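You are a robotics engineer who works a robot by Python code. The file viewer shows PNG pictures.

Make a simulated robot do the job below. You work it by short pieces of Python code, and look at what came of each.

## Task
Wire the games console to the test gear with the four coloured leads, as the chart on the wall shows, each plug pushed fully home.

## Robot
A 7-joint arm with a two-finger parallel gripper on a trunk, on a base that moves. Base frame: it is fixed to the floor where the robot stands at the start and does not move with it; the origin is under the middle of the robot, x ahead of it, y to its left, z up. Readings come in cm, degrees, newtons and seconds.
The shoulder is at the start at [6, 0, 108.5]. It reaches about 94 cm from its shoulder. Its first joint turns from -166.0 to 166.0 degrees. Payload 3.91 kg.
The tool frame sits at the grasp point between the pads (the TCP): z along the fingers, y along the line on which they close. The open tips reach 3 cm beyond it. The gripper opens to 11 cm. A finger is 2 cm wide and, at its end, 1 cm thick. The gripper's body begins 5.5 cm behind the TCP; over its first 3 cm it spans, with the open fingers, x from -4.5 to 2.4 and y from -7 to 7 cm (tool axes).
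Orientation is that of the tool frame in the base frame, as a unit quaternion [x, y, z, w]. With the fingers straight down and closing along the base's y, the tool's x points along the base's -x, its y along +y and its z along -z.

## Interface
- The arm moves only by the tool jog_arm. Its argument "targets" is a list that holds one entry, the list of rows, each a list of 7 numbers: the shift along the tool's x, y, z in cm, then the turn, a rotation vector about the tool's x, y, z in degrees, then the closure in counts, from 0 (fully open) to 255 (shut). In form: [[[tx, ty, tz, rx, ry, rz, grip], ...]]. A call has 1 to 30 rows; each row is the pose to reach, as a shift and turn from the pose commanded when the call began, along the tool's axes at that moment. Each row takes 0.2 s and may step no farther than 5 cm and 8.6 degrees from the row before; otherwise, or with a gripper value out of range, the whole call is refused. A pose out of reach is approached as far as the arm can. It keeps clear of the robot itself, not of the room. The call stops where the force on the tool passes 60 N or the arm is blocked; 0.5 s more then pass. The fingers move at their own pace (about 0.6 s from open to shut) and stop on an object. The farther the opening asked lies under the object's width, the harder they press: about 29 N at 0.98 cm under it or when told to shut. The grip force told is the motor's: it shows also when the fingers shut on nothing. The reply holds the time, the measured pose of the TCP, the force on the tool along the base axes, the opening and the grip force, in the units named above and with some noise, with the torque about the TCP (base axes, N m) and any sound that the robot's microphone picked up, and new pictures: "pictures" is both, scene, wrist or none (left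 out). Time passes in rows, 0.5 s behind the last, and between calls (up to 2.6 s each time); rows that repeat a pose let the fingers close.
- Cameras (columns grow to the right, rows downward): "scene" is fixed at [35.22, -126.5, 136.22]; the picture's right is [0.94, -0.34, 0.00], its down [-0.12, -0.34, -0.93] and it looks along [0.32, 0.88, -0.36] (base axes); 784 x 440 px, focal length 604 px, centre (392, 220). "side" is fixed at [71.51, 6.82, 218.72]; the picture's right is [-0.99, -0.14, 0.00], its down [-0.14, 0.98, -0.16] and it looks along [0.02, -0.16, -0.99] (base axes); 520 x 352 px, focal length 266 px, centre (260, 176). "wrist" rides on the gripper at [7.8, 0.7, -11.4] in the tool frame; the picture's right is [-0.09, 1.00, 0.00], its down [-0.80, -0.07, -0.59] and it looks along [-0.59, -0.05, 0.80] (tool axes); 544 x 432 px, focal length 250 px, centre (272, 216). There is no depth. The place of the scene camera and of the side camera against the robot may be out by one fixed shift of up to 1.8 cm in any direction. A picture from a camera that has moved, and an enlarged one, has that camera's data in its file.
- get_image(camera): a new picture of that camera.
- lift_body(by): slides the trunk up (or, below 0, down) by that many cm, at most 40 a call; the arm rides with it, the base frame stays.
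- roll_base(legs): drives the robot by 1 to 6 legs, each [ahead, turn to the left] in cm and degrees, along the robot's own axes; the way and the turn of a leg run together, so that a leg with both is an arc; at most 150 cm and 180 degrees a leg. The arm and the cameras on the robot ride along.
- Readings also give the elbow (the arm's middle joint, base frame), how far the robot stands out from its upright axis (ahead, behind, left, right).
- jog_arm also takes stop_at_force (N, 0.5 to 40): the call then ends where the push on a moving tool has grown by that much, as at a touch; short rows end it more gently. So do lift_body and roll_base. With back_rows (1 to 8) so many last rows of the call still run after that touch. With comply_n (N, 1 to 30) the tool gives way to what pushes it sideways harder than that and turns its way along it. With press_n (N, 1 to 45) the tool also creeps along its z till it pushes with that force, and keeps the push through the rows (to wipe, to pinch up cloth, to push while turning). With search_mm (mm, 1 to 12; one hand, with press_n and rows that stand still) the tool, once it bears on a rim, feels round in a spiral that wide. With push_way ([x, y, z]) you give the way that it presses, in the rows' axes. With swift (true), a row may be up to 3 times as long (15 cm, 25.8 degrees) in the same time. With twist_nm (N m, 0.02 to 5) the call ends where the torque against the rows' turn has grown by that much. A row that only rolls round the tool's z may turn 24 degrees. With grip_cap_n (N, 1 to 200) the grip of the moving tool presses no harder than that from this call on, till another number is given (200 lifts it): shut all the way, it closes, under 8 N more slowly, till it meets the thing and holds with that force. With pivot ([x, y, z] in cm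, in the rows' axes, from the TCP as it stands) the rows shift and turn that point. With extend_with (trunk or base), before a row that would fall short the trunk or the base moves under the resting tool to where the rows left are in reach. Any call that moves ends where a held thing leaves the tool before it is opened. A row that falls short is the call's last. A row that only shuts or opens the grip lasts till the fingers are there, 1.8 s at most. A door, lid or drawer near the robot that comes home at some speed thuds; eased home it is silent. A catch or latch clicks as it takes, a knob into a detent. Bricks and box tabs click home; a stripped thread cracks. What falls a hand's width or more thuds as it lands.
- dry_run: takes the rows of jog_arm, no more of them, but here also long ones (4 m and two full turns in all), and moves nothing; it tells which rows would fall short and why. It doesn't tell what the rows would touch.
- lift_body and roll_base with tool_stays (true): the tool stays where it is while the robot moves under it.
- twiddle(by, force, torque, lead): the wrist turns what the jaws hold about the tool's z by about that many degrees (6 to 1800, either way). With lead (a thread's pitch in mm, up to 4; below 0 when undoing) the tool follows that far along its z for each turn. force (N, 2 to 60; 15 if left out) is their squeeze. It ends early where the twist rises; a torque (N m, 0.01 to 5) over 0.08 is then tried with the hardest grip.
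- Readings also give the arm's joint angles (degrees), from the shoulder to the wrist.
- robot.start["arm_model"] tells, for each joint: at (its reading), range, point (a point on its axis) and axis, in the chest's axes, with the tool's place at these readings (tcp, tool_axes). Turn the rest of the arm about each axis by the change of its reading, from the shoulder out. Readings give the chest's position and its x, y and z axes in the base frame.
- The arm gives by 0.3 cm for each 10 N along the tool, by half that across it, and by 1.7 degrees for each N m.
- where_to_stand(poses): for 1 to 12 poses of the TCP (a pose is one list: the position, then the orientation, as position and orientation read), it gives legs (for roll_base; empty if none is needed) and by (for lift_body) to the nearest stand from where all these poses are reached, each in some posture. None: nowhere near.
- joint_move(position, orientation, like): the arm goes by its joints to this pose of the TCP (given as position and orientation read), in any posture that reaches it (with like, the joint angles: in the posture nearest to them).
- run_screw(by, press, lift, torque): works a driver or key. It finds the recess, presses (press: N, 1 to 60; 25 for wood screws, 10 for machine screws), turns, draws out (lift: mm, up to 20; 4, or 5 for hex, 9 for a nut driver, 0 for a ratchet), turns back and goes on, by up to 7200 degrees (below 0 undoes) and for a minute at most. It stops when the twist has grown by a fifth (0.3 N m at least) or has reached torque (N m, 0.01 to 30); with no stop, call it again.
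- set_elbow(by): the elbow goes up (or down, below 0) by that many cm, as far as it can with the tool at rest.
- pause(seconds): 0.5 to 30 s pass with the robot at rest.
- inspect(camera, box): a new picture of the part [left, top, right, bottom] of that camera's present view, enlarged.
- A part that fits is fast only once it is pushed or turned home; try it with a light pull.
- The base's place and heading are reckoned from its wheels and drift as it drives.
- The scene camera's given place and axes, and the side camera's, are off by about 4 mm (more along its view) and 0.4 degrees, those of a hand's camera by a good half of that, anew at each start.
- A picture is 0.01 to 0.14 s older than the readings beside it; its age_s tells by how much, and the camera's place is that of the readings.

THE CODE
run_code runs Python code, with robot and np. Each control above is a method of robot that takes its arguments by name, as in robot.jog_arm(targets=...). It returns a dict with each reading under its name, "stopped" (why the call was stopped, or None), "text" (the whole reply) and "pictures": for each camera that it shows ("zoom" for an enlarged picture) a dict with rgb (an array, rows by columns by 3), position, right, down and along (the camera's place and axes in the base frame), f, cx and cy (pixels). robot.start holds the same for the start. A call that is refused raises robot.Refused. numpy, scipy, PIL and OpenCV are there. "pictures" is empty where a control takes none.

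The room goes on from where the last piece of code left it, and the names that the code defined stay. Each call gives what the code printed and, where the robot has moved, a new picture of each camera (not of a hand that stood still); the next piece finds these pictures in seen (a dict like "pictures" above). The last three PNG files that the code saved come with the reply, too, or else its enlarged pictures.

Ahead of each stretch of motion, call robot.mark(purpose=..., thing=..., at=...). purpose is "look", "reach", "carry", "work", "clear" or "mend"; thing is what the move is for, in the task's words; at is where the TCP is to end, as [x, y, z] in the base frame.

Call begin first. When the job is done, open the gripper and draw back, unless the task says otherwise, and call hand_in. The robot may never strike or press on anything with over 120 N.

Request:
begin()

```text
The code runs in /workdir/runs/start0.
time_s: 0.0
position: [22.42, -26.12, 122.07]
orientation: [0.0, 1.0, 0.0, 0.001]
wrist_force: [0.9, 0.3, -1.0]
torque: [0.0, -0.01, -0.01]
gripper_width: 11.01
grip_force: 0.1
joint angles: [9.7, -15.5, -37.8, 114.3, -9.8, 78.3, -44.5]
elbow: [-1.78, -1.24, 145.74]
trunk travel left (down, up): [-53.0, 8.0]
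robot x, y, heading: [0.13, 0.36, 0.0]
stands out: [27.9, 25.1, 25.8, 33.1]
chest position: [-0.53, -0.04, 108.52]
chest axes: [[1.0, 0.0, 0.004], [0.0, 1.0, 0.0], [-0.004, 0.0, 1.0]]
at 0 s; pictures: scene, wrist, side
```

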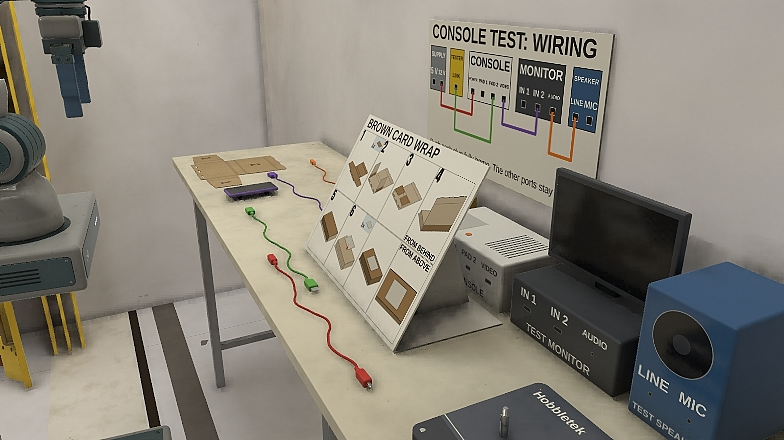

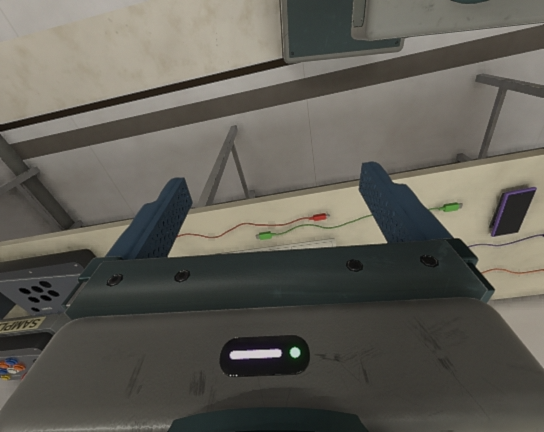

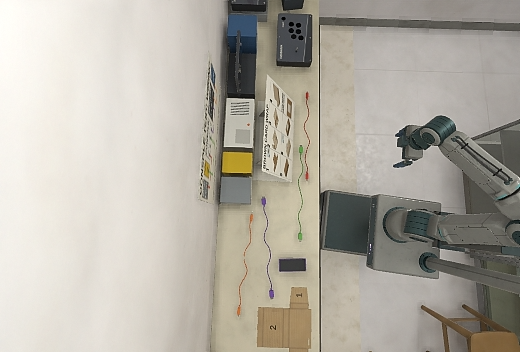

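```python
import os
print(robot.start.keys())
print(robot.start['arm_model'])
from PIL import Image
def save(p,name):
    Image.fromarray(np.asarray(p['rgb']).astype('uint8')).save(name)
r=robot.inspect(camera='scene',box=[420,10,620,210]); save(r['pictures']['zoom'],'chart.png')
r=robot.inspect(camera='side',box=[200,0,340,200]); save(r['pictures']['zoom'],'s1.png')
r=robot.inspect(camera='side',box=[200,150,340,352]); save(r['pictures']['zoom'],'s2.png')
print(r['text']); print({k:(v if k!='rgb' else v.shape) for k,v in r['pictures']['zoom'].items()})
```

```text
dict_keys(['stopped', 'text', 'time_s', 'position', 'orientation', 'wrist_force', 'torque', 'gripper_width', 'grip_force', 'joint angles', 'elbow', 'trunk travel left (down, up)', 'robot x, y, heading', 'stands out', 'chest position', 'chest axes', 'pictures', 'arm_model'])
{'at': [9.67, -15.5, -37.85, 114.33, -9.76, 78.31, -44.47], 'range': [[-164.0, 164.0], [-84.0, 118.0], [-147.0, 147.0], [2.0, 147.0], [-164.0, 164.0], [-115.0, 115.0], [-172.0, 172.0]], 'point': [[6.37, 0.0, -16.09], [6.43, 0.0, -0.09], [3.47, 0.51, 10.9], [-0.98, -1.07, 37.35], [6.94, -9.74, 38.68], [23.54, -26.06, 33.74], [23.49, -26.06, 26.74]], 'axis': [[-0.004, 0.0, -1.0], [0.1679, 0.9858, -0.0007], [-0.2595, 0.0449, 0.9647], [0.7161, 0.6792, 0.1611], [0.6973, -0.686, -0.2075], [0.7006, 0.7136, -0.0048], [-0.0069, 0.0, -1.0]], 'slides': [False, False, False, False, False, False, False], 'tcp': [23.4, -26.06, 13.24], 'tool_axes': [[-1.0, 0.0, 0.0069], [0.0, 1.0, 0.0], [-0.0069, 0.0, -1.0]]}
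1.74 times; it has an f, cx and cy of its own
{'position': array([ 71.51,   6.82, 218.72]), 'right': array([-0.9906, -0.1371,  0.    ]), 'down': array([-0.1352,  0.9773, -0.1632]), 'along': array([ 0.0224, -0.1617, -0.9866]), 'f': 464.2, 'cx': 242.6, 'cy': 45.3, 'age_s': 0.047, 'rgb': (352, 520, 3)}
at 0 s; pictures: chart.png, s1.png, s2.png
```

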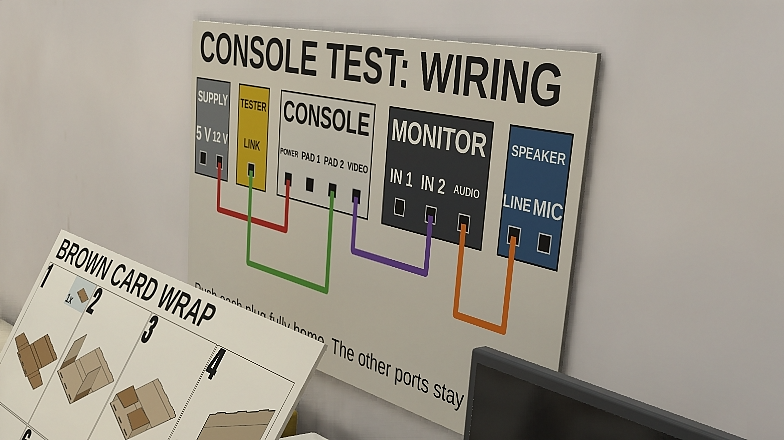

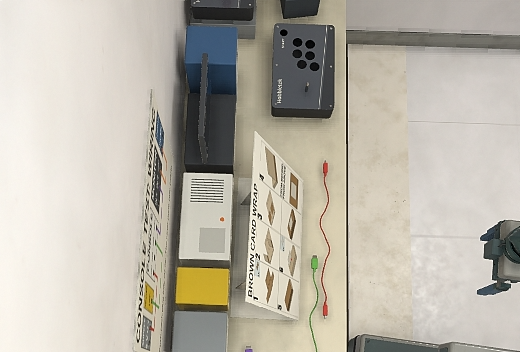

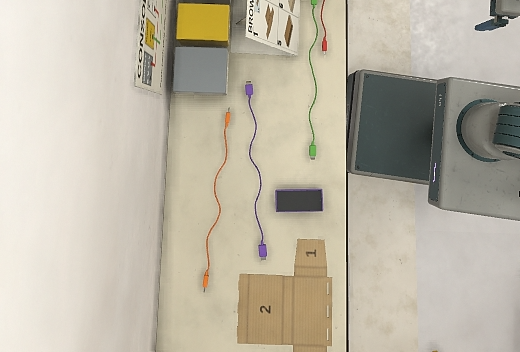

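```python
def zoom(cam,box,name):
    r=robot.inspect(camera=cam,box=box); p=r['pictures']['zoom']; save(p,name); return p
Z={}
Z['a']=zoom('scene',[380,190,580,370],'a.png')
Z['b']=zoom('scene',[500,250,740,440],'b.png')
Z['c']=zoom('side',[225,70,315,200],'c.png')
```

```text
at 0 s; pictures: a.png, b.png, c.png
```

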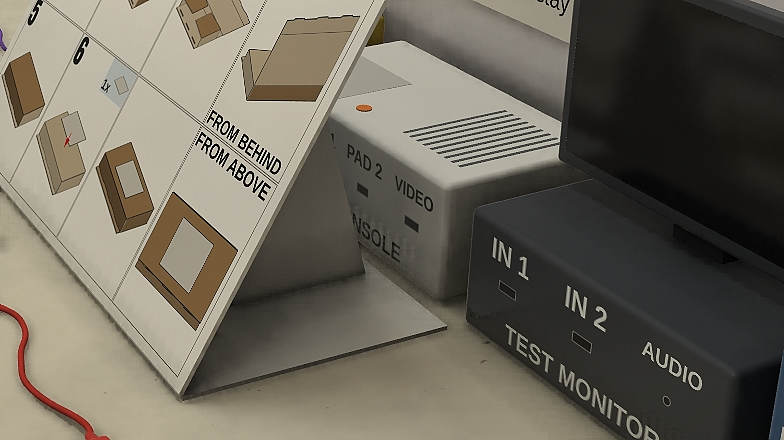

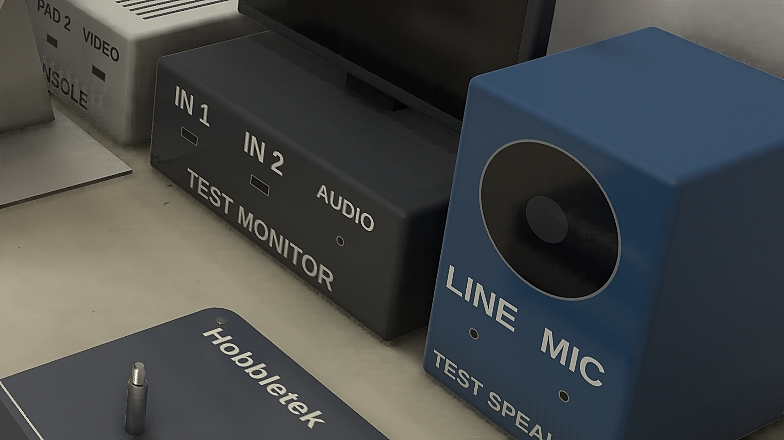

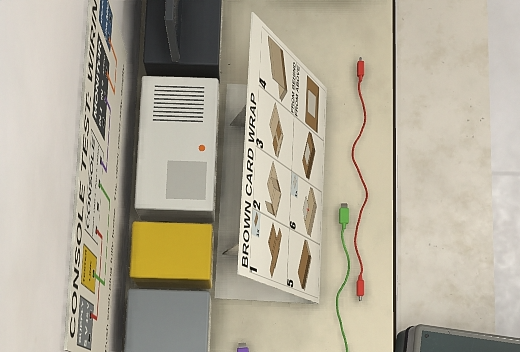

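```python
def ray(p,u,v):
    d=np.array(p['along'])+np.array(p['right'])*(u-p['cx'])/p['f']+np.array(p['down'])*(v-p['cy'])/p['f']
    return np.array(p['position'],float),d/np.linalg.norm(d)
def tri(*obs):
    A=np.zeros((3,3));b=np.zeros(3);R=[]
    for p,u,v in obs:
        o,d=ray(p,u,v);M=np.eye(3)-np.outer(d,d);A+=M;b+=M@o;R.append((o,M))
    x=np.linalg.solve(A,b)
    return np.round(x,2),[round(float(np.linalg.norm(M@(x-o))),2) for o,M in R]
def onz(p,u,v,z):
    o,d=ray(p,u,v);return np.round(o+d*(z-o[2])/d[2],2)
def proj(p,x):
    d=np.array(x,float)-np.array(p['position']);z=d@p['along']
    return np.round([p['cx']+p['f']*(d@p['right'])/z,p['cy']+p['f']*(d@p['down'])/z],1)
Z['d']=zoom('scene',[280,100,520,360],'a.png')
Z['e']=zoom('scene',[220,140,350,225],'b.png')
Z['f']=zoom('scene',[230,225,360,300],'c.png')
```

```text
at 0 s; pictures: a.png, b.png, c.png
```

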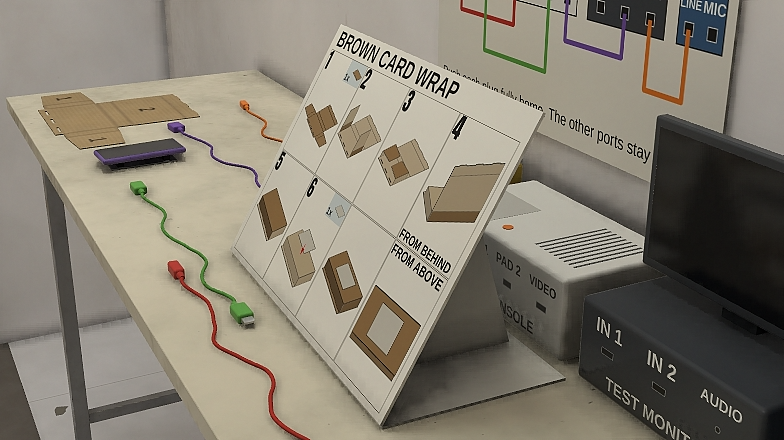

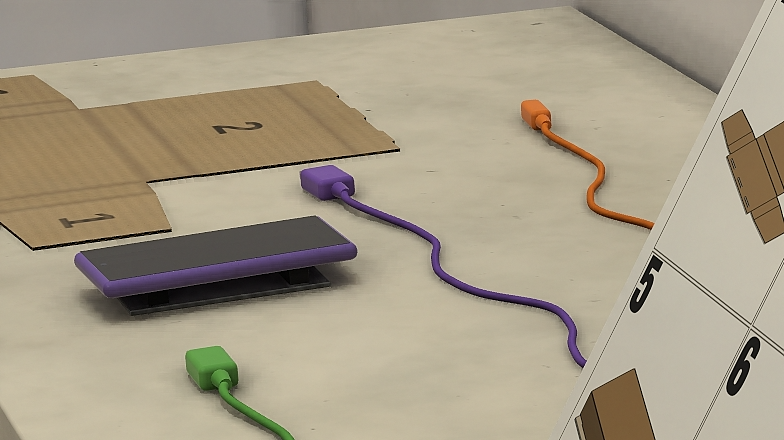

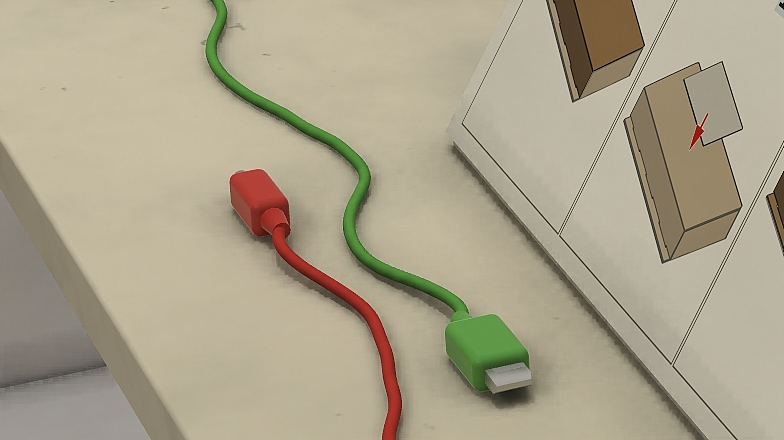

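```python
Z['g']=zoom('side',[235,130,321,188],'a.png')
Z['h']=zoom('side',[235,68,321,126],'b.png')
Z['i']=zoom('scene',[320,325,450,400],'c.png')
```

```text
at 0 s; pictures: a.png, b.png, c.png
```

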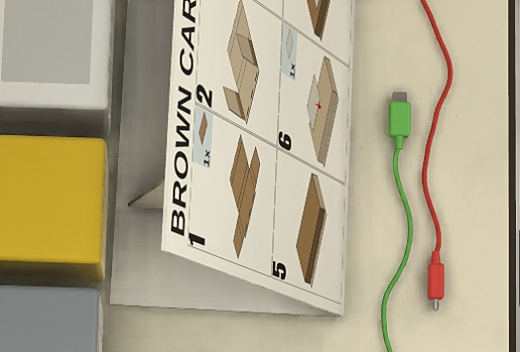

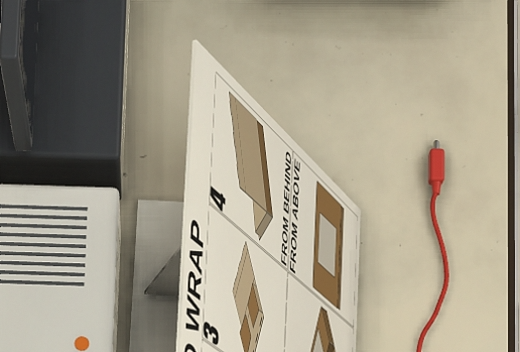

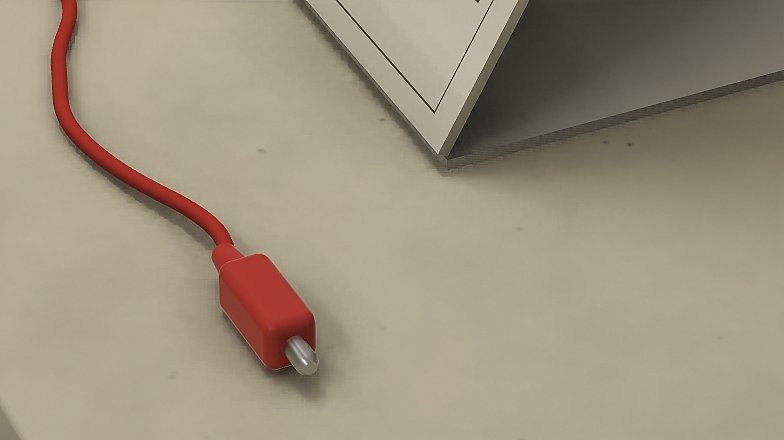

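```python
print('card top near',tri((Z['d'],543,110),(Z['h'],195,40)))
print('card top far',tri((Z['d'],342,25),(Z['g'],163,250)))
print('card bot near',tri((Z['i'],443,160),(Z['h'],361,209)))
print('card bot far',tri((Z['f'],449,143),(Z['g'],343,315)))
print('foot back near',tri((Z['a'],447,327),(Z['h'],137,200)))
print('gusset back near',tri((Z['a'],365,273),(Z['h'],145,294)))
print('red A tip',tri((Z['i'],308,364),(Z['h'],437,141)))
print('red A top ctr',tri((Z['i'],266,290),(Z['h'],437,164)))
print('red B top ctr',tri((Z['f'],259,186),(Z['g'],436,281)))
print('green A top ctr',tri((Z['f'],488,338),(Z['g'],400,119)))
print('green A tip',tri((Z['f'],512,382),(Z['g'],400,92)))
Z['j']=zoom('side',[225,185,311,243],'a.png')
Z['k']=zoom('side',[225,268,311,326],'b.png')
Z['l']=zoom('side',[222,0,322,80],'c.png')
```

```text
card top near (array([ 76.57, -54.44, 113.08]), [0.35, 0.35])
card top far (array([ 72.98, -12.49, 112.57]), [0.44, 0.44])
card bot near (array([ 61.58, -56.11,  86.71]), [0.23, 0.23])
card bot far (array([ 57.92, -13.99,  86.14]), [0.4, 0.4])
foot back near (array([ 80.87, -54.23,  86.52]), [0.41, 0.41])
gusset back near (array([ 79.08, -45.85,  86.48]), [0.3, 0.3])
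red A tip (array([ 55.74, -63.16,  87.03]), [0.23, 0.23])
red A top ctr (array([ 55.54, -60.79,  87.48]), [0.26, 0.26])
red B top ctr (array([ 50.73, -17.72,  87.2 ]), [0.39, 0.39])
green A top ctr (array([ 55.31, -31.06,  87.14]), [0.32, 0.32])
green A tip (array([ 55.5 , -33.48,  86.81]), [0.35, 0.35])
at 0 s; pictures: a.png, b.png, c.png
```

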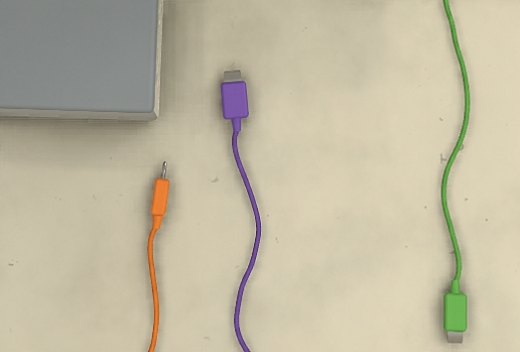

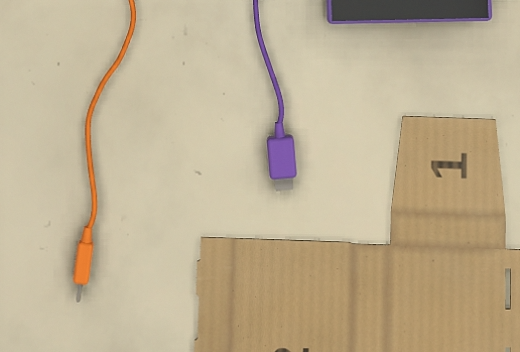

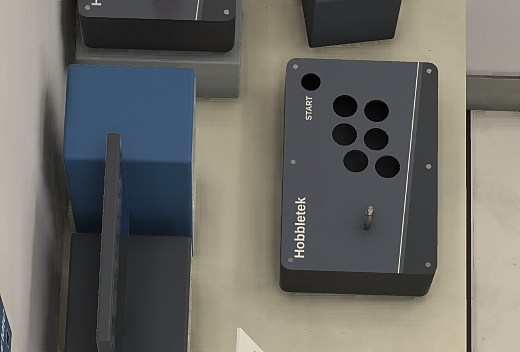

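```python
import cv2
ED=np.array([0.9906,0.1371,0]);ES=np.array([-0.1371,0.9906,0]);EZ=np.array([0,0,1.])
def ds(x): x=np.array(x,float); return np.round([x@ED,x@ES,x[2]],2)
def xyz(d,s,z): return d*ED+s*ES+z*EZ
def ortho(z=86,dr=(35,105),sr=(-135,60),sc=8,name='map.png'):
    D,S=np.meshgrid(np.arange(dr[1],dr[0],-1/sc),np.arange(sr[1],sr[0],-1/sc),indexing='ij')
    P=D[...,None]*ED+S[...,None]*ES+z*EZ
    out=np.zeros(D.shape+(3,),'uint8')
    for t in range(0,280,68):
        p=robot.inspect(camera='side',box=[208,t,328,min(t+81,352)])['pictures']['zoom']
        q=P-p['position'];zz=q@p['along'];u=p['cx']+p['f']*(q@p['right'])/zz;v=p['cy']+p['f']*(q@p['down'])/zz
        m=(u>0)&(u<519)&(v>0)&(v<351)
        im=cv2.remap(np.asarray(p['rgb']).astype('uint8'),(u-.5).astype('f'),(v-.5).astype('f'),cv2.INTER_CUBIC)
        out[m]=im[m]
    for d in range(40,101,10):
        y=int((dr[1]-d)*sc);cv2.line(out,(0,y),(out.shape[1],y),(0,160,255),1);cv2.putText(out,str(d),(2,y-2),0,.45,(255,0,0),1)
    for s in range(-130,60,10):
        x=int((sr[1]-s)*sc);cv2.line(out,(x,0),(x,out.shape[0]),(0,160,255),1);cv2.putText(out,str(s),(x+2,out.shape[0]-4),0,.45,(255,0,0),1)
    Image.fromarray(out).save(name)
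ortho()
for n,o in dict(mon_fl_top=((Z['b'],158,58),(Z['h'],120,152)),con_fr_top=((Z['a'],448,186),(Z['h'],119,188)),spk_fr_top=((Z['b'],672,183),(Z['l'],195,67)),stick=((Z['b'],138,364),(Z['l'],371,208)),screw=((Z['b'],221,320),(Z['l'],290,260))).items():
    x,e=tri(*o);print(n,x,ds(x),e)
for x in ([76.57,-54.44,113.08],[72.98,-12.49,112.57],[61.58,-56.11,86.71],[57.92,-13.99,86.14],[80.87,-54.23,86.52]):print(ds(x))
```

```text
mon_fl_top [ 82.2  -54.27  94.91] [ 73.99 -65.03  94.91] [0.43, 0.43]
con_fr_top [ 81.94 -51.15  95.05] [ 74.16 -61.9   95.05] [0.3, 0.3]
spk_fr_top [ 85.89 -89.25 104.53] [  72.85 -100.19  104.53] [0.41, 0.41]
stick [ 64.43 -81.87  95.3 ] [ 52.6  -89.93  95.3 ] [0.21, 0.21]
screw [ 72.87 -76.34  91.7 ] [ 61.72 -85.61  91.7 ] [0.31, 0.31]
[ 68.39 -64.43 113.08]
[ 70.58 -22.38 112.57]
[ 53.31 -64.03  86.71]
[ 55.46 -21.8   86.14]
[ 72.67 -64.81  86.52]
at 0 s; pictures: map.png
```

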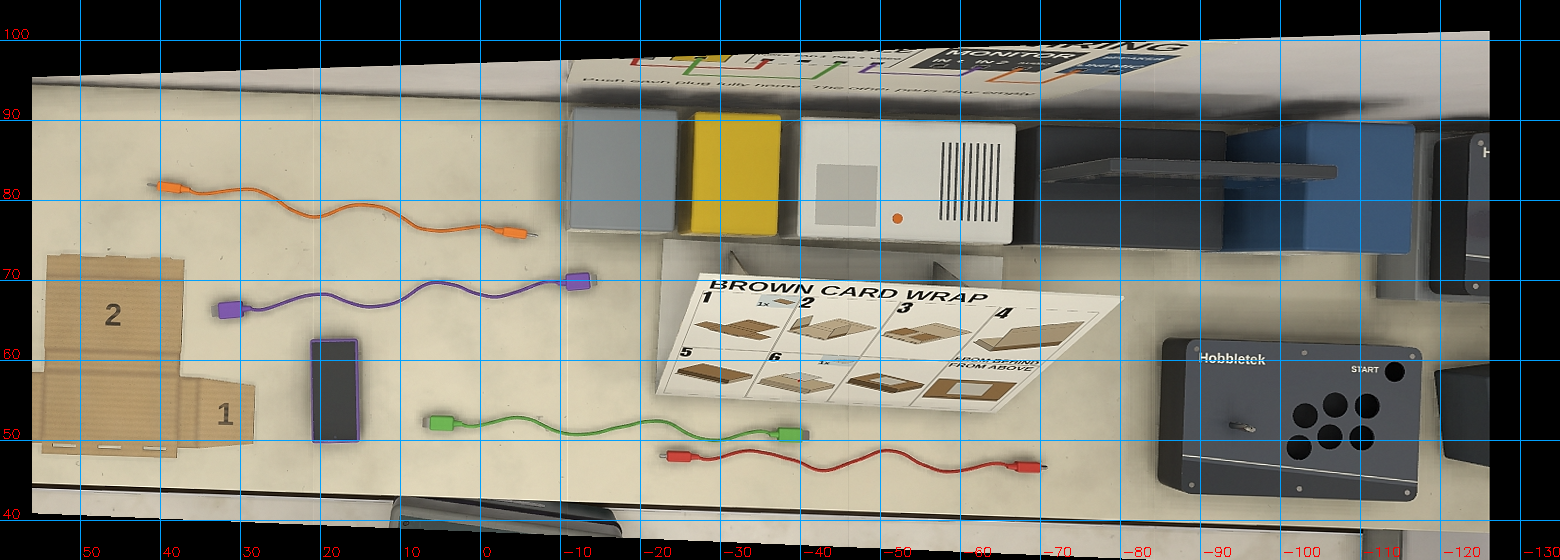

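```python
Z['m']=zoom('scene',[0,0,160,125],'a.png')
Z['n']=zoom('side',[380,110,466,175],'b.png')
Z['o']=zoom('side',[310,100,520,300],'c.png')
for k in 'mn':
    for x in ([22.42,-26.12,122.07],[22.42,-31.6,119.07],[22.42,-20.6,119.07],[22.42-7.8,-25.4,133.47],[22.42+4.5,-26.12,127.57],[22.42-2.4,-26.12,127.57]):
        print(k,x,proj(Z[k],x))
    print(Z[k]['f'])
print(ds(onz(Z['d'],8,98,86)),ds(onz(Z['d'],258,70,86)))
```

```text
m [22.42, -26.12, 122.07] [264.2 318.8]
m [22.42, -31.6, 119.07] [262.6 415. ]
m [22.42, -20.6, 119.07] [291.1 368.3]
m [14.620000000000001, -25.4, 133.47] [-10.3  31.6]
m [26.92, -26.12, 127.57] [359.2 179.1]
m [20.020000000000003, -26.12, 127.57] [173.  184.9]
2127.6
n [22.42, -26.12, 122.07] [147.1 215.7]
n [22.42, -31.6, 119.07] [129.  153.1]
n [22.42, -20.6, 119.07] [120.7 302.1]
n [14.620000000000001, -25.4, 133.47] [373.  195.5]
n [26.92, -26.12, 127.57] [122.4 184.6]
n [20.020000000000003, -26.12, 127.57] [228.4 198.7]
1442.5
[43.61 65.82 86.  ] [92.99 64.43 86.  ]
at 0 s; pictures: a.png, b.png, c.png
```

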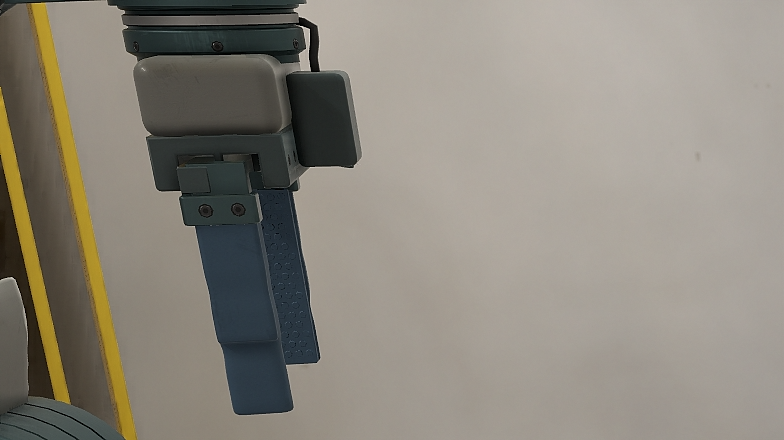

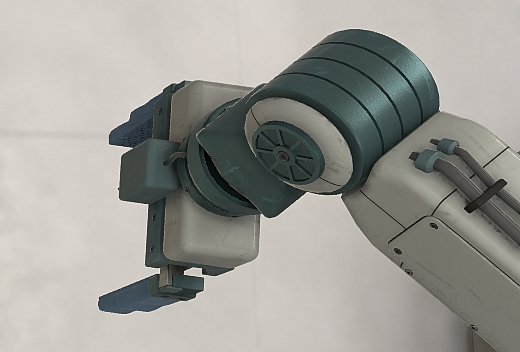

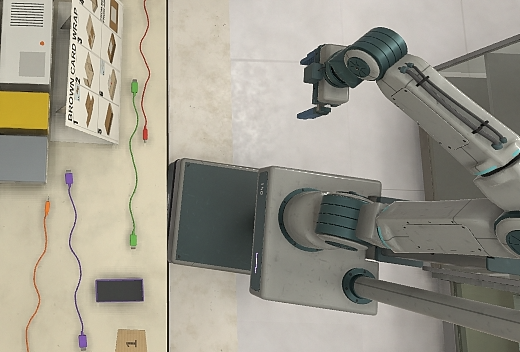

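```python
W0=robot.start['pictures']['wrist'];SC=robot.start['pictures']['scene'];SD=robot.start['pictures']['side']
a=onz(Z['l'],467,110,86);b=onz(Z['o'],168,340,86);print(a,b,np.degrees(np.arctan2(a[0]-b[0],b[1]-a[1])))
TH=np.radians(6.1);ED=np.array([np.cos(TH),np.sin(TH),0]);ES=np.array([-np.sin(TH),np.cos(TH),0])
Z['w1']=zoom('wrist',[150,80,330,230],'a.png')
Z['w2']=zoom('wrist',[260,0,544,200],'b.png')
Z['p']=zoom('scene',[0,150,320,440],'c.png')
print('leg mid',ds(onz(W0,233,127,0)),'leg left',ds(onz(SC,221,387,0)),ds(onz(W0,477,77,0)))
print('base corner',onz(Z['o'],175,158,25),onz(W0,283,62,25))
print('chest corner',tri((SC,97,191),(Z['o'],252,291)),tri((SC,80,247),(Z['o'],262,168)))
print('edge',ds(a),ds(b))
```

```text
[  53.62 -103.94   86.  ] [38.88 36.57 86.  ] 5.988627861260024
leg mid [ 47.58 -54.7    0.  ] leg left [47.07 63.29  0.  ] [47.59 64.49  0.  ]
base corner [ 28.19 -21.25  25.  ] [ 24.13 -22.1   25.  ]
chest corner (array([18.49, 20.31, 92.18]), [1.43, 1.43]) (array([ 17.96, -12.2 ,  91.63]), [1.35, 1.35])
edge [  42.27 -109.05   86.  ] [42.55 32.23 86.  ]
at 0 s; pictures: a.png, b.png, c.png
```

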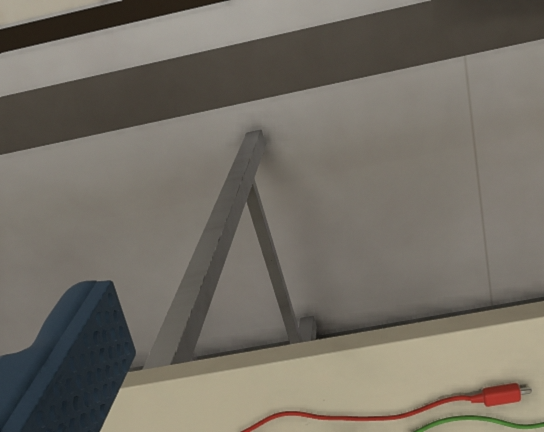

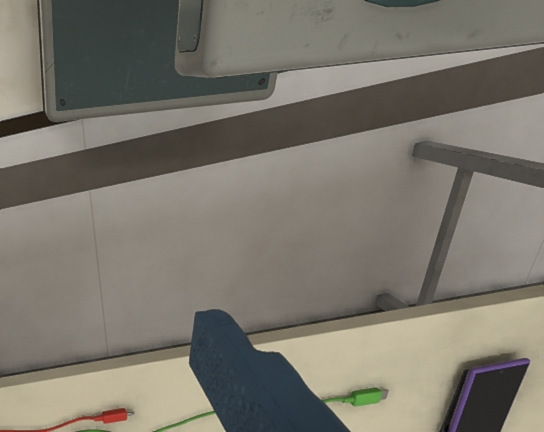

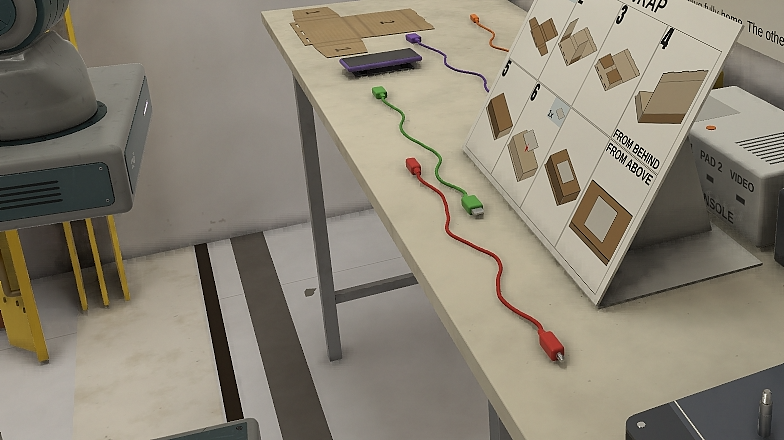

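```python
TH=np.radians(6.0);ED=np.array([np.cos(TH),np.sin(TH),0]);ES=np.array([-np.sin(TH),np.cos(TH),0])
from scipy.spatial.transform import Rotation as Ro, Slerp
from scipy.optimize import least_squares
def ond(p,u,v,d):
    o,r=ray(p,u,v);return ds(o+r*(d-o@ED)/(r@ED))
for n,x in dict(cardTopR=[76.57,-54.44,113.08],cardTopL=[72.98,-12.49,112.57],botR=[61.58,-56.11,86.71],botL=[57.92,-13.99,86.14],footR=[80.87,-54.23,86.52],gusR=[79.08,-45.85,86.48],mon=[82.2,-54.27,94.91],con=[81.94,-51.15,95.05],spk=[85.89,-89.25,104.53],stick=[64.43,-81.87,95.3]).items():print(n,ds(x))
print('footL',ds(onz(Z['g'],110,304,86.3)),'gusL',ds(onz(Z['g'],128,204,86.3)))
print('mon bottom',ds(onz(Z['b'],200,205,86.2)),ds(onz(Z['b'],375,335,86.2)),'con bottom',ds(onz(Z['a'],400,283,86.2)),'spk',ds(onz(Z['b'],450,398,86.2)))
for n,(u,v) in dict(PAD2=(52,41),VIDEO=(99,74),IN1=(189,136),IN2=(260,184),AUDIO=(340,241),LINE=(473,333),MIC=(564,397)).items():print(n,ond(Z['b'],u,v,76.0))
for n,(k,u,v,u2,v2) in dict(oA=('j',160.5,197,165,162),oB=('k',82.5,262,78,301),pA=('j',234.5,100,232.5,71),pB=('k',281.5,157,284,190),gA=('g',400,119,400,92),gB=('j',455.5,312,454.5,343),rA=('h',437,164,437,141),rB=('g',436,281,435,311)).items():print(n,ds(onz(Z[k],u,v,86.9)),ds(onz(Z[k],u2,v2,86.5)))
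print('cardboard corner',ds(onz(Z['k'],202,237,86)),'supply corner',ds(onz(Z['j'],158,121,86)))
ortho(sr=(-130,70))
AM=robot.start['arm_model'];Q0=np.array(AM['at']);QR=np.array(AM['range'])
def fk(q,full=False):
    R=np.eye(3);t=np.zeros(3);pts=[]
    for i in range(7):
        p=np.array(AM['point'][i]);a=np.array(AM['axis'][i]);a=a/np.linalg.norm(a)
        pts.append(R@p+t)
        Ri=Ro.from_rotvec(a*np.radians(q[i]-Q0[i])).as_matrix()
        t=R@(p-Ri@p)+t;R=R@Ri
    P=R@np.array(AM['tcp'])+t;M=R@np.array(AM['tool_axes']).T
    return (P,M,pts) if full else (P,M)
print(fk(np.array([0,0,0,0,0,0,0]),True))
```

```text
cardTopR [ 70.46 -62.15 113.08]
cardTopL [ 71.27 -20.05 112.57]
botR [ 55.38 -62.24  86.71]
botL [ 56.14 -19.97  86.14]
footR [ 74.76 -62.39  86.52]
gusR [ 73.85 -53.86  86.48]
mon [ 76.08 -62.56  94.91]
con [ 76.14 -59.43  95.05]
spk [ 76.09 -97.74 104.53]
stick [ 55.52 -88.16  95.3 ]
footL [ 75.91 -20.36  86.3 ] gusL [ 74.71 -28.89  86.3 ]
mon bottom [ 76.08 -67.43  86.2 ] [ 76.36 -82.75  86.2 ] con bottom [ 75.2  -55.67  86.2 ] spk [ 75.99 -88.53  86.2 ]
PAD2 [ 76.   -49.35  90.41]
VIDEO [ 76.   -55.54  90.44]
IN1 [ 76.   -65.82  90.57]
IN2 [ 76.   -72.76  90.73]
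AUDIO [ 76.   -79.62  90.7 ]
LINE [ 76.   -89.17  90.81]
MIC [ 76.   -94.69  90.82]
oA [76.01 -1.8  86.9 ] [75.76 -4.63 86.5 ]
oB [80.35 41.22 86.9 ] [80.59 44.15 86.5 ]
pA [70.27 -9.83 86.9 ] [ 70.5  -12.23  86.5 ]
pB [65.32 33.13 86.9 ] [65.04 35.64 86.5 ]
gA [ 52.03 -36.83  86.9 ] [ 51.98 -39.31  86.5 ]
gB [52.08  6.5  86.9 ] [52.09  8.94 86.5 ]
rA [ 49.01 -66.65  86.9 ] [ 48.96 -69.01  86.5 ]
rB [ 48.94 -23.08  86.9 ] [ 48.94 -20.63  86.5 ]
cardboard corner [71.26 39.4  86.  ] supply corner [76.48 -7.97 86.  ]
(array([ 6.80398437e+00, -1.73790560e-03,  9.33948529e+01]), array([[ 1.00001597e+00, -6.45012457e-05,  3.95854296e-03],
       [ 6.48503189e-05,  9.99999994e-01, -8.76681729e-05],
       [-3.95853728e-03,  8.79220995e-05,  1.00001597e+00]]), [array([  6.37,   0.  , -16.09]), array([ 6.43005683e+00, -6.71887598e-04, -9.00002273e-02]), array([ 6.47328496e+00, -2.26750245e-03,  1.13029769e+01]), array([ 1.03680973e+01, -1.42802030e-03,  3.78874054e+01]), array([ 6.62684884e+00, -5.19603574e-03,  4.90975457e+01]), array([6.72477099e+00, 1.25029902e-03, 7.28945281e+01]), array([ 6.75369402e+00, -5.54182904e-04,  7.98946467e+01])])
at 0 s; pictures: map.png
```

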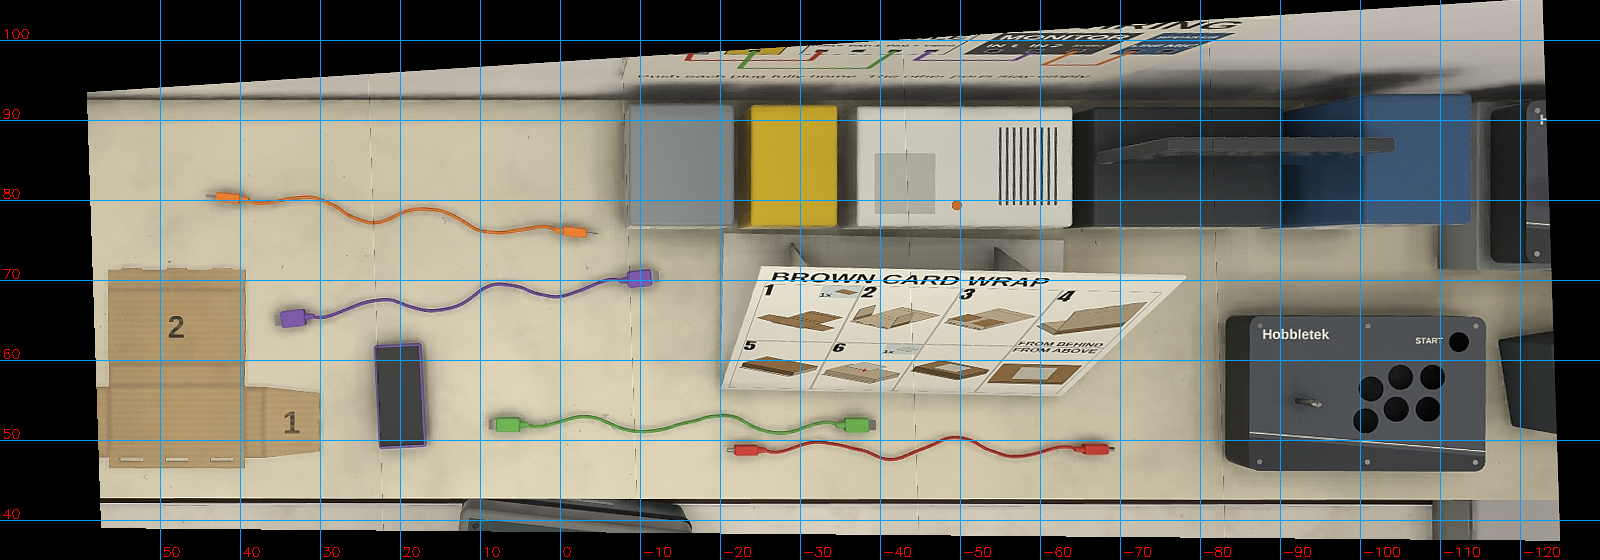

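```python
def plugR(yaw,tilt=25):
    # yaw: way the plug points, degrees from the bench's depth axis, to the left
    p=np.cos(np.radians(yaw))*ED+np.sin(np.radians(yaw))*ES;t=np.radians(tilt)
    z=p*np.sin(t)-EZ*np.cos(t);x=-(p*np.cos(t)+EZ*np.sin(t));return np.c_[x,np.cross(z,x),z]
def ik(P,M,chest,q0,w=0.004):
    cp,cR=chest;Pl=cR.T@(P-cp);Ml=cR.T@M
    def f(q):
        p,m=fk(q);return np.r_[p-Pl,20*Ro.from_matrix(m@Ml.T).as_rotvec(),w*(q-q0)]
    s=least_squares(f,np.clip(q0,QR[:,0]+1,QR[:,1]-1),bounds=(QR[:,0],QR[:,1]))
    return s.x,np.linalg.norm(s.fun[:6])
def tipTCP(d,s,z,M): return xyz(d,s,z)-3*M[:,2]
ch=(xyz(14.5,-35,112),np.c_[ED,ES,EZ])
keys=dict(oA=(76,-1.5,86.6,-95,25),LINE=(74.3,-89.2,90.7,0,25),AUDIO=(74.3,-79.6,90.7,0,25),card=(68.7,-41,109,0,-29.5),cardf=(68.7,-41,109,180,29.5),cardup=(64,-35,121,0,-29.5),cardmid=(62,-25,121,90,-29.5),cardmid2=(62,-25,121,-90,-29.5),park=(78,17,109,179,-29.5),parkf=(78,17,109,0,29.5),parkup=(72,17,116,0,29.5),pA=(70.3,-9.5,86.6,-85,25),IN2=(74.3,-72.8,90.7,0,25),gA=(52,-36.5,86.6,-90,25),gB=(52,6,86.6,90,25),rA=(49,-66.3,86.6,-90,25),rB=(49,-23.4,86.6,90,25),V12=(74.3,-17,90.7,0,25),PAD2=(74.3,-49,90.7,0,25))
for n,(d,s,z,y,t) in keys.items():
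    M=plugR(y,t);az=np.degrees(np.arctan2(s+35,d-21))
    best=min((ik(tipTCP(d,s,z,M),M,ch,np.array([-az,40,0,70,0,60,j7])) for j7 in(-90,0,90)),key=lambda r:r[1])
    print(n,np.round(best[0]),round(best[1],2))
```

```text
oA [-43.  74. -14.  42.  -5.  82. 133.] 0.01
LINE [ 53.  66.   5.  50.  20.  50. -63.] 0.0
AUDIO [ 48.  54.   4.  76.  26.  36. -66.] 0.0
card [ 6. 37.  1. 76. -3. 96. -5.] 0.0
cardf [ -6.  38. -20.  76.   6.  96. 166.] 0.0
cardup [  0.  25.  -0.  76.  -0. 108.   0.] 0.0
cardmid [-20.  12.   9.  95. -27.  89. -56.] 0.0
cardmid2 [ -4.   4.  -6. 105.  31.  75.  78.] 0.0
park [ -51.   57.   -5.   38.  -20.   66. -125.] 0.01
parkf [-55.  58. -18.  39.  -7.  64.  50.] 0.01
parkup [-61.  47. -20.  48.  -9.  67.  52.] 0.0
pA [-47.  56. -18.  82.  -8.  57. 126.] 0.0
IN2 [ 44.  48.   4.  89.  30.  28. -66.] 0.0
gA [-61.  47. -52. 140.  37.  19.  71.] 0.01
gB [-20.  44.  31. 118. -21.   6. -29.] 0.01
rA [ 27.  34. -12. 134.  77. -14. -24.] 0.01
rB [ 37.  40.  44. 147. -43.   3. -48.] 0.01
V12 [-37.  38. -19. 112.   8.   8.  17.] 0.01
PAD2 [ 30.  36.  15. 115.  -8.   6. -12.] 0.01
at 0 s; pictures: none, as the robot has not moved
```

```python
robot.mark(purpose='reach',thing='orange lead',at=[43.5,-57,122])
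r=robot.roll_base(legs=[[0,-77],[25,0],[17.4,83]])
print(r['text']);LAST=r
print(ds(list(r['robot x, y, heading'][:2])+[0]))
```

```text
time_s: 9.1
position: [42.61, -58.25, 122.12]
orientation: [-0.033, 0.999, 0.0, 0.001]
wrist_force: [0.5, 0.2, 0.6]
torque: [-0.02, -0.02, -0.03]
gripper_width: 11.01
grip_force: 0.0
joint angles: [9.8, -16.0, -37.9, 114.6, -9.9, 78.3, -44.6]
elbow: [16.42, -34.9, 145.63]
trunk travel left (down, up): [-53.0, 8.0]
robot x, y, heading: [18.41, -33.7, 3.8]
stands out: [27.9, 25.8, 25.8, 33.0]
chest position: [18.17, -33.69, 108.63]
chest axes: [[0.9978, 0.0662, 0.0015], [-0.0662, 0.9978, -0.0002], [-0.0015, 0.0001, 1.0]]
[ 14.79 -35.44   0.  ]
at 9 s; pictures: scene, wrist, side
```

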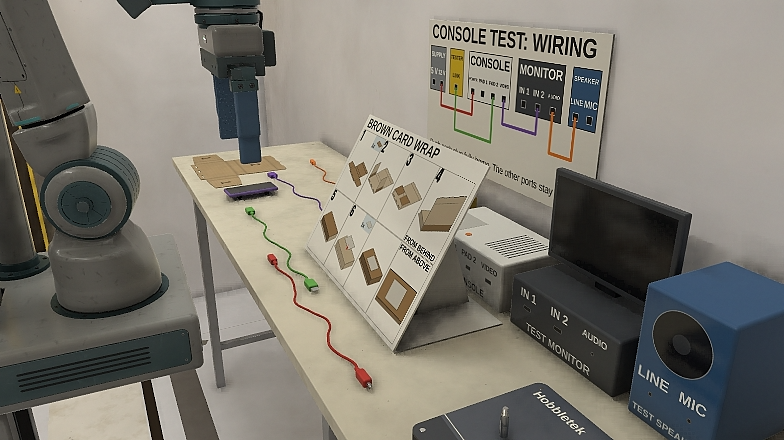

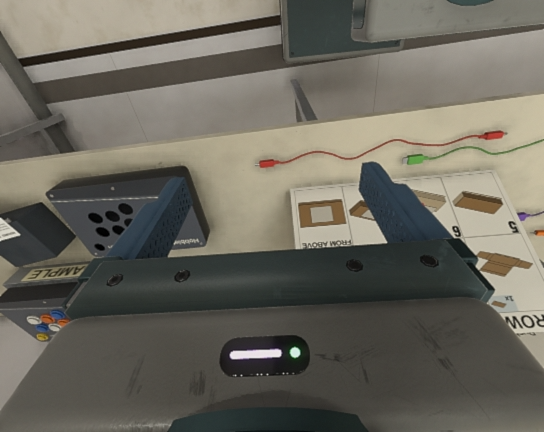

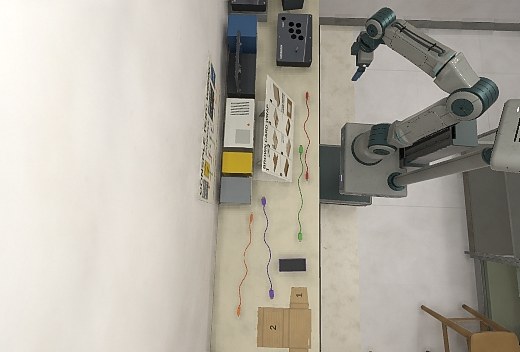

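```python
W=seen['wrist']
def pose(r=None):
    r=r or LAST;return np.array(r['position'],float),Ro.from_quat(r['orientation']).as_matrix()
Z['w3']=zoom('wrist',[240,130,350,218],'t.png');Z['w4']=zoom('wrist',[395,100,520,200],'t.png')
Z['w5']=zoom('wrist',[130,160,220,232],'t.png');Z['w6']=zoom('wrist',[335,145,425,217],'t.png')
def mosaic(ps,name,cols=2):
    ims=[np.asarray(p['rgb']).astype('uint8') if isinstance(p,dict) else p for p in ps]
    h=max(i.shape[0] for i in ims);w=max(i.shape[1] for i in ims);rows=-(-len(ims)//cols)
    o=np.zeros((h*rows,w*cols,3),'uint8')
    for k,i in enumerate(ims):o[k//cols*h:k//cols*h+i.shape[0],k%cols*w:k%cols*w+i.shape[1]]=i
    Image.fromarray(o).save(name)
os.remove('t.png')
def zp(cam,box): return robot.inspect(camera=cam,box=[int(round(b)) for b in box])['pictures']['zoom']
mosaic([Z[k] for k in('w3','w4','w5','w6')],'a.png')
Z['q']=zoom('scene',[180,100,311,174],'b.png');Z['r']=zoom('side',[325,30,411,88],'c.png')
P,M=pose()
for y in(-6.5,-5.5,5.5):
    for x in(-1,1):
        X=P+M@[x,y,3];print(x,y,proj(Z['q'],X),proj(Z['r'],X),proj(Z['w5' if y<0 else 'w6'],X))
```

```text
-1 -6.5 [521.4 373.7] [152.8 147.5] [290.  247.3]
1 -6.5 [407.2 386.6] [182.4 149.4] [231.7  91.2]
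-1 -5.5 [508.5 359.8] [152.6 160.9] [375.2 240.8]
1 -5.5 [395.6 372.4] [182.2 162.9] [323.1  83.7]
-1 5.5 [386.3 228.3] [149.9 311.4] [118.2 256.3]
1 5.5 [286.8 237.9] [180.  313.4] [139.   87.7]
at 9 s; pictures: a.png, b.png, c.png
```

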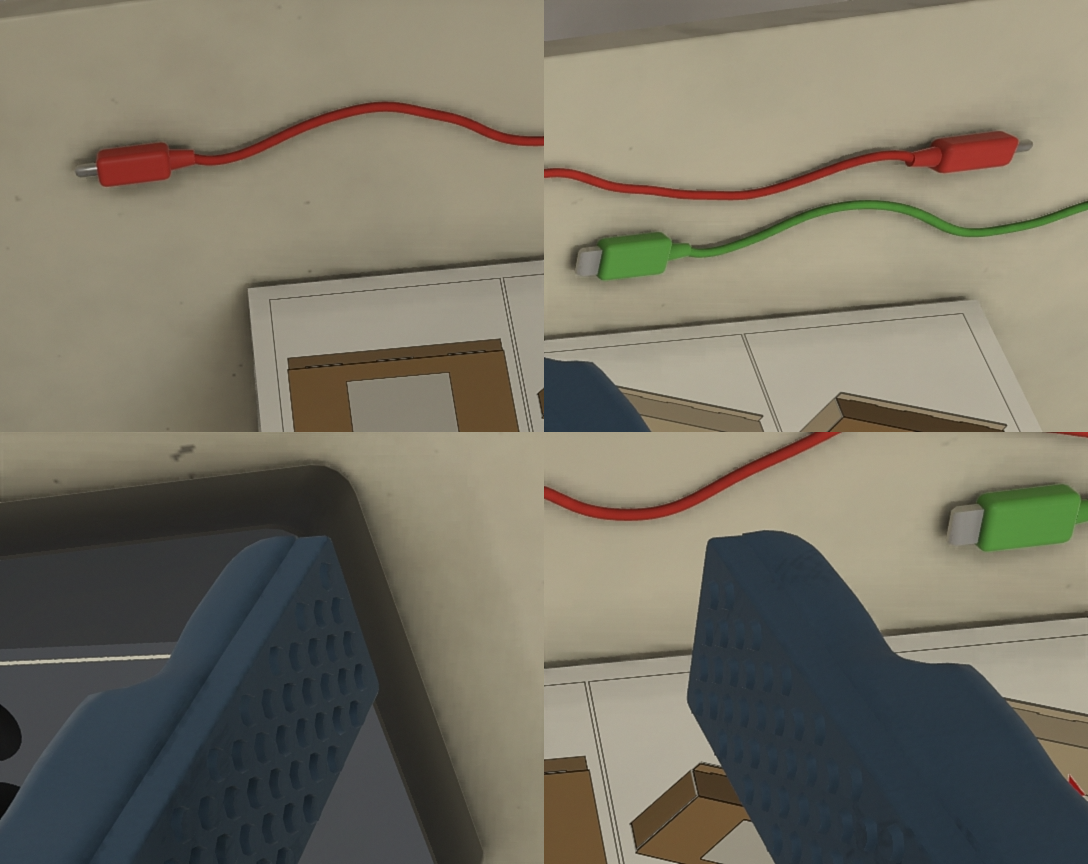

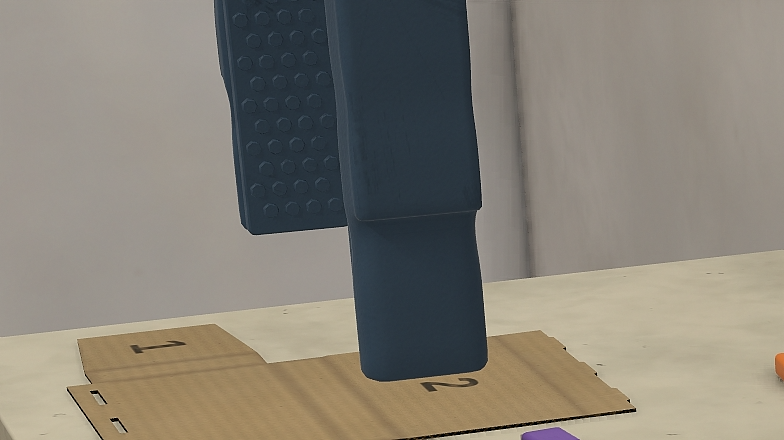

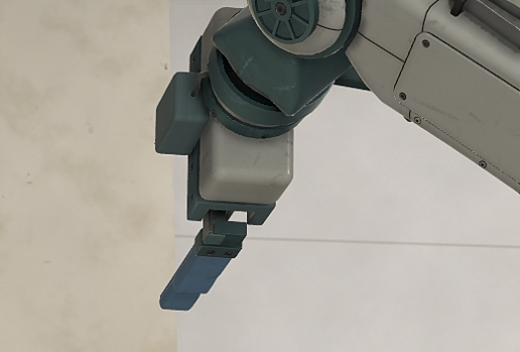

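```python
def lite(p): return {k:v for k,v in p.items() if k!='rgb'}
OBS=[]  # (cam, pic, toolpose or None, u, v, landmark name or 3D point, sigma px)
def ob(cam,p,u,v,lm,tp=None,sig=2.): OBS.append((cam,lite(p),tp or p.get('tp'),u,v,lm,sig))
TP1=pose()
for k in('w3','w4','w5','w6'):Z[k]['tp']=TP1
P,M=TP1
for k,u,v,x,y in(('w5',379,259,-1,-5.55),('w5',329,104,1,-5.55),('w6',143,272,-1,5.55),('w6',165,106,1,5.55)):ob('wrist',Z[k],u,v,P+M@[x,y,3],sig=4)
ob('scene',Z['q'],432,376,P+M@[0,-6.5,3],sig=5);ob('scene',Z['q'],250,236,P+M@[1,5.5,3],sig=5);ob('side',Z['r'],175,310,P+M@[0,6.5,3],sig=3)
ob('wrist',Z['w3'],135,164,'rAtop');ob('scene',Z['i'],266,290,'rAtop');ob('side',Z['h'],437,164,'rAtop',sig=1)
ob('wrist',Z['w3'],76,170,'rAtip');ob('scene',Z['i'],308,364,'rAtip');ob('side',Z['h'],437,141,'rAtip',sig=1)
ob('wrist',Z['w3'],248,288,'cBR');ob('scene',Z['i'],440,155,'cBR');ob('side',Z['h'],361,209,'cBR',sig=1)
ob('wrist',Z['w4'],430,299,'cBL');ob('scene',Z['f'],448,139,'cBL');ob('side',Z['g'],343,315,'cBL',sig=1)
ob('wrist',Z['w4'],437,152,'rBtop');ob('scene',Z['f'],259,186,'rBtop');ob('side',Z['g'],436,281,'rBtop',sig=1)
ob('wrist',Z['w4'],94,255,'gAtop');ob('scene',Z['f'],488,338,'gAtop');ob('side',Z['g'],400,119,'gAtop',sig=1)
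for n,a,b in(('cTR',('d',543,110),('h',195,40)),('cTL',('d',342,25),('g',163,250)),('footR',('a',447,327),('h',137,200)),('screw',('b',221,320),('l',290,260)),('gBtop',('e',212,355),('j',455.5,312)),('pBtop',('e',327,173),('k',281.5,157)),('oBtop',('e',536,106),('k',82.5,262))):
    ob('scene',Z[a[0]],a[1],a[2],n);ob('side',Z[b[0]],b[1],b[2],n,sig=1)
CAL={c:np.zeros(6) for c in('wrist','scene','side')};LM={}
def cor(cam,p,tp=None,cal=None):
    c=(cal or CAL)[cam];q=dict(p)
    if cam=='wrist':
        Mt=(tp or p['tp'])[1];t=Mt@c[:3];R=Ro.from_rotvec(Mt@np.radians(c[3:])).as_matrix()
    else: t=c[:3];R=Ro.from_rotvec(np.radians(c[3:])).as_matrix()
    q['position']=np.array(p['position'])+t
    for k in('right','down','along'):q[k]=R@np.array(p[k])
    return q
def bundle(show=True):
    names=sorted({o[5] for o in OBS if isinstance(o[5],str)})
    for n in names:
        if n not in LM:LM[n]=tri(*[(cor(o[0],o[1],o[2]),o[3],o[4]) for o in OBS if isinstance(o[5],str) and o[5]==n])[0]
    cams=['wrist','scene','side'];pri=np.r_[[.2]*3,[.2]*3,[1.5]*3,.4,.4,.8,[1.5]*3,.4,.4,.8]
    def f(x):
        cal={c:x[6*i:6*i+6] for i,c in enumerate(cams)};L={n:x[18+3*i:21+3*i] for i,n in enumerate(names)};r=[]
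        for cam,p,tp,u,v,lm,sg in OBS:
            q=cor(cam,p,tp,cal);d=(L[lm] if isinstance(lm,str) else lm)-q['position'];z=d@q['along']
            r+=[(q['cx']+q['f']*(d@q['right'])/z-u)/sg,(q['cy']+q['f']*(d@q['down'])/z-v)/sg]
        return np.r_[r,x[:18]/pri]
    s=least_squares(f,np.r_[np.concatenate([CAL[c] for c in cams]),np.concatenate([LM[n] for n in names])],loss='soft_l1')
    for i,c in enumerate(cams):CAL[c]=s.x[6*i:6*i+6]
    for i,n in enumerate(names):LM[n]=s.x[18+3*i:21+3*i]
    if show:
        print({c:np.round(CAL[c],2).tolist() for c in cams});print({n:ds(LM[n]).tolist() for n in names})
        e=s.fun[:-18].reshape(-1,2);print('rms',e.std(),[(o[0],o[5] if isinstance(o[5],str) else 'pt',np.round(x,1).tolist()) for o,x in zip(OBS,e) if abs(x).max()>2])
bundle()
for n,(k,u,v,u2,v2) in dict(oA=('j',160.5,197,165,162),pA=('j',234.5,100,232.5,71)).items():print(n,ds(onz(cor('side',Z[k]),u,v,86.9)),ds(onz(cor('side',Z[k]),u2,v2,86.5)))
```

```text
{'wrist': [0.08, -0.13, 0.24, 0.05, 0.06, 0.06], 'scene': [0.23, 0.53, -0.35, 0.08, -0.13, -0.34], 'side': [0.23, 0.52, -0.29, 0.31, -0.0, 0.18]}
{'cBL': [56.99, -18.88, 85.96], 'cBR': [56.21, -61.11, 86.2], 'cTL': [72.09, -19.13, 112.32], 'cTR': [71.29, -61.21, 112.64], 'footR': [75.65, -61.4, 85.88], 'gAtop': [52.55, -35.6, 86.69], 'gBtop': [52.46, 7.64, 86.83], 'oBtop': [80.58, 42.5, 86.73], 'pBtop': [65.57, 34.34, 86.74], 'rAtip': [49.62, -67.61, 86.37], 'rAtop': [49.65, -65.18, 86.81], 'rBtop': [49.4, -21.91, 86.81], 'screw': [65.36, -82.59, 90.94]}
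rms 0.4181668796034181 []
oA [76.37 -0.59 86.9 ] [76.13 -3.41 86.5 ]
pA [70.66 -8.6  86.9 ] [ 70.9  -10.99  86.5 ]
at 9 s; pictures: none, as the robot has not moved
```

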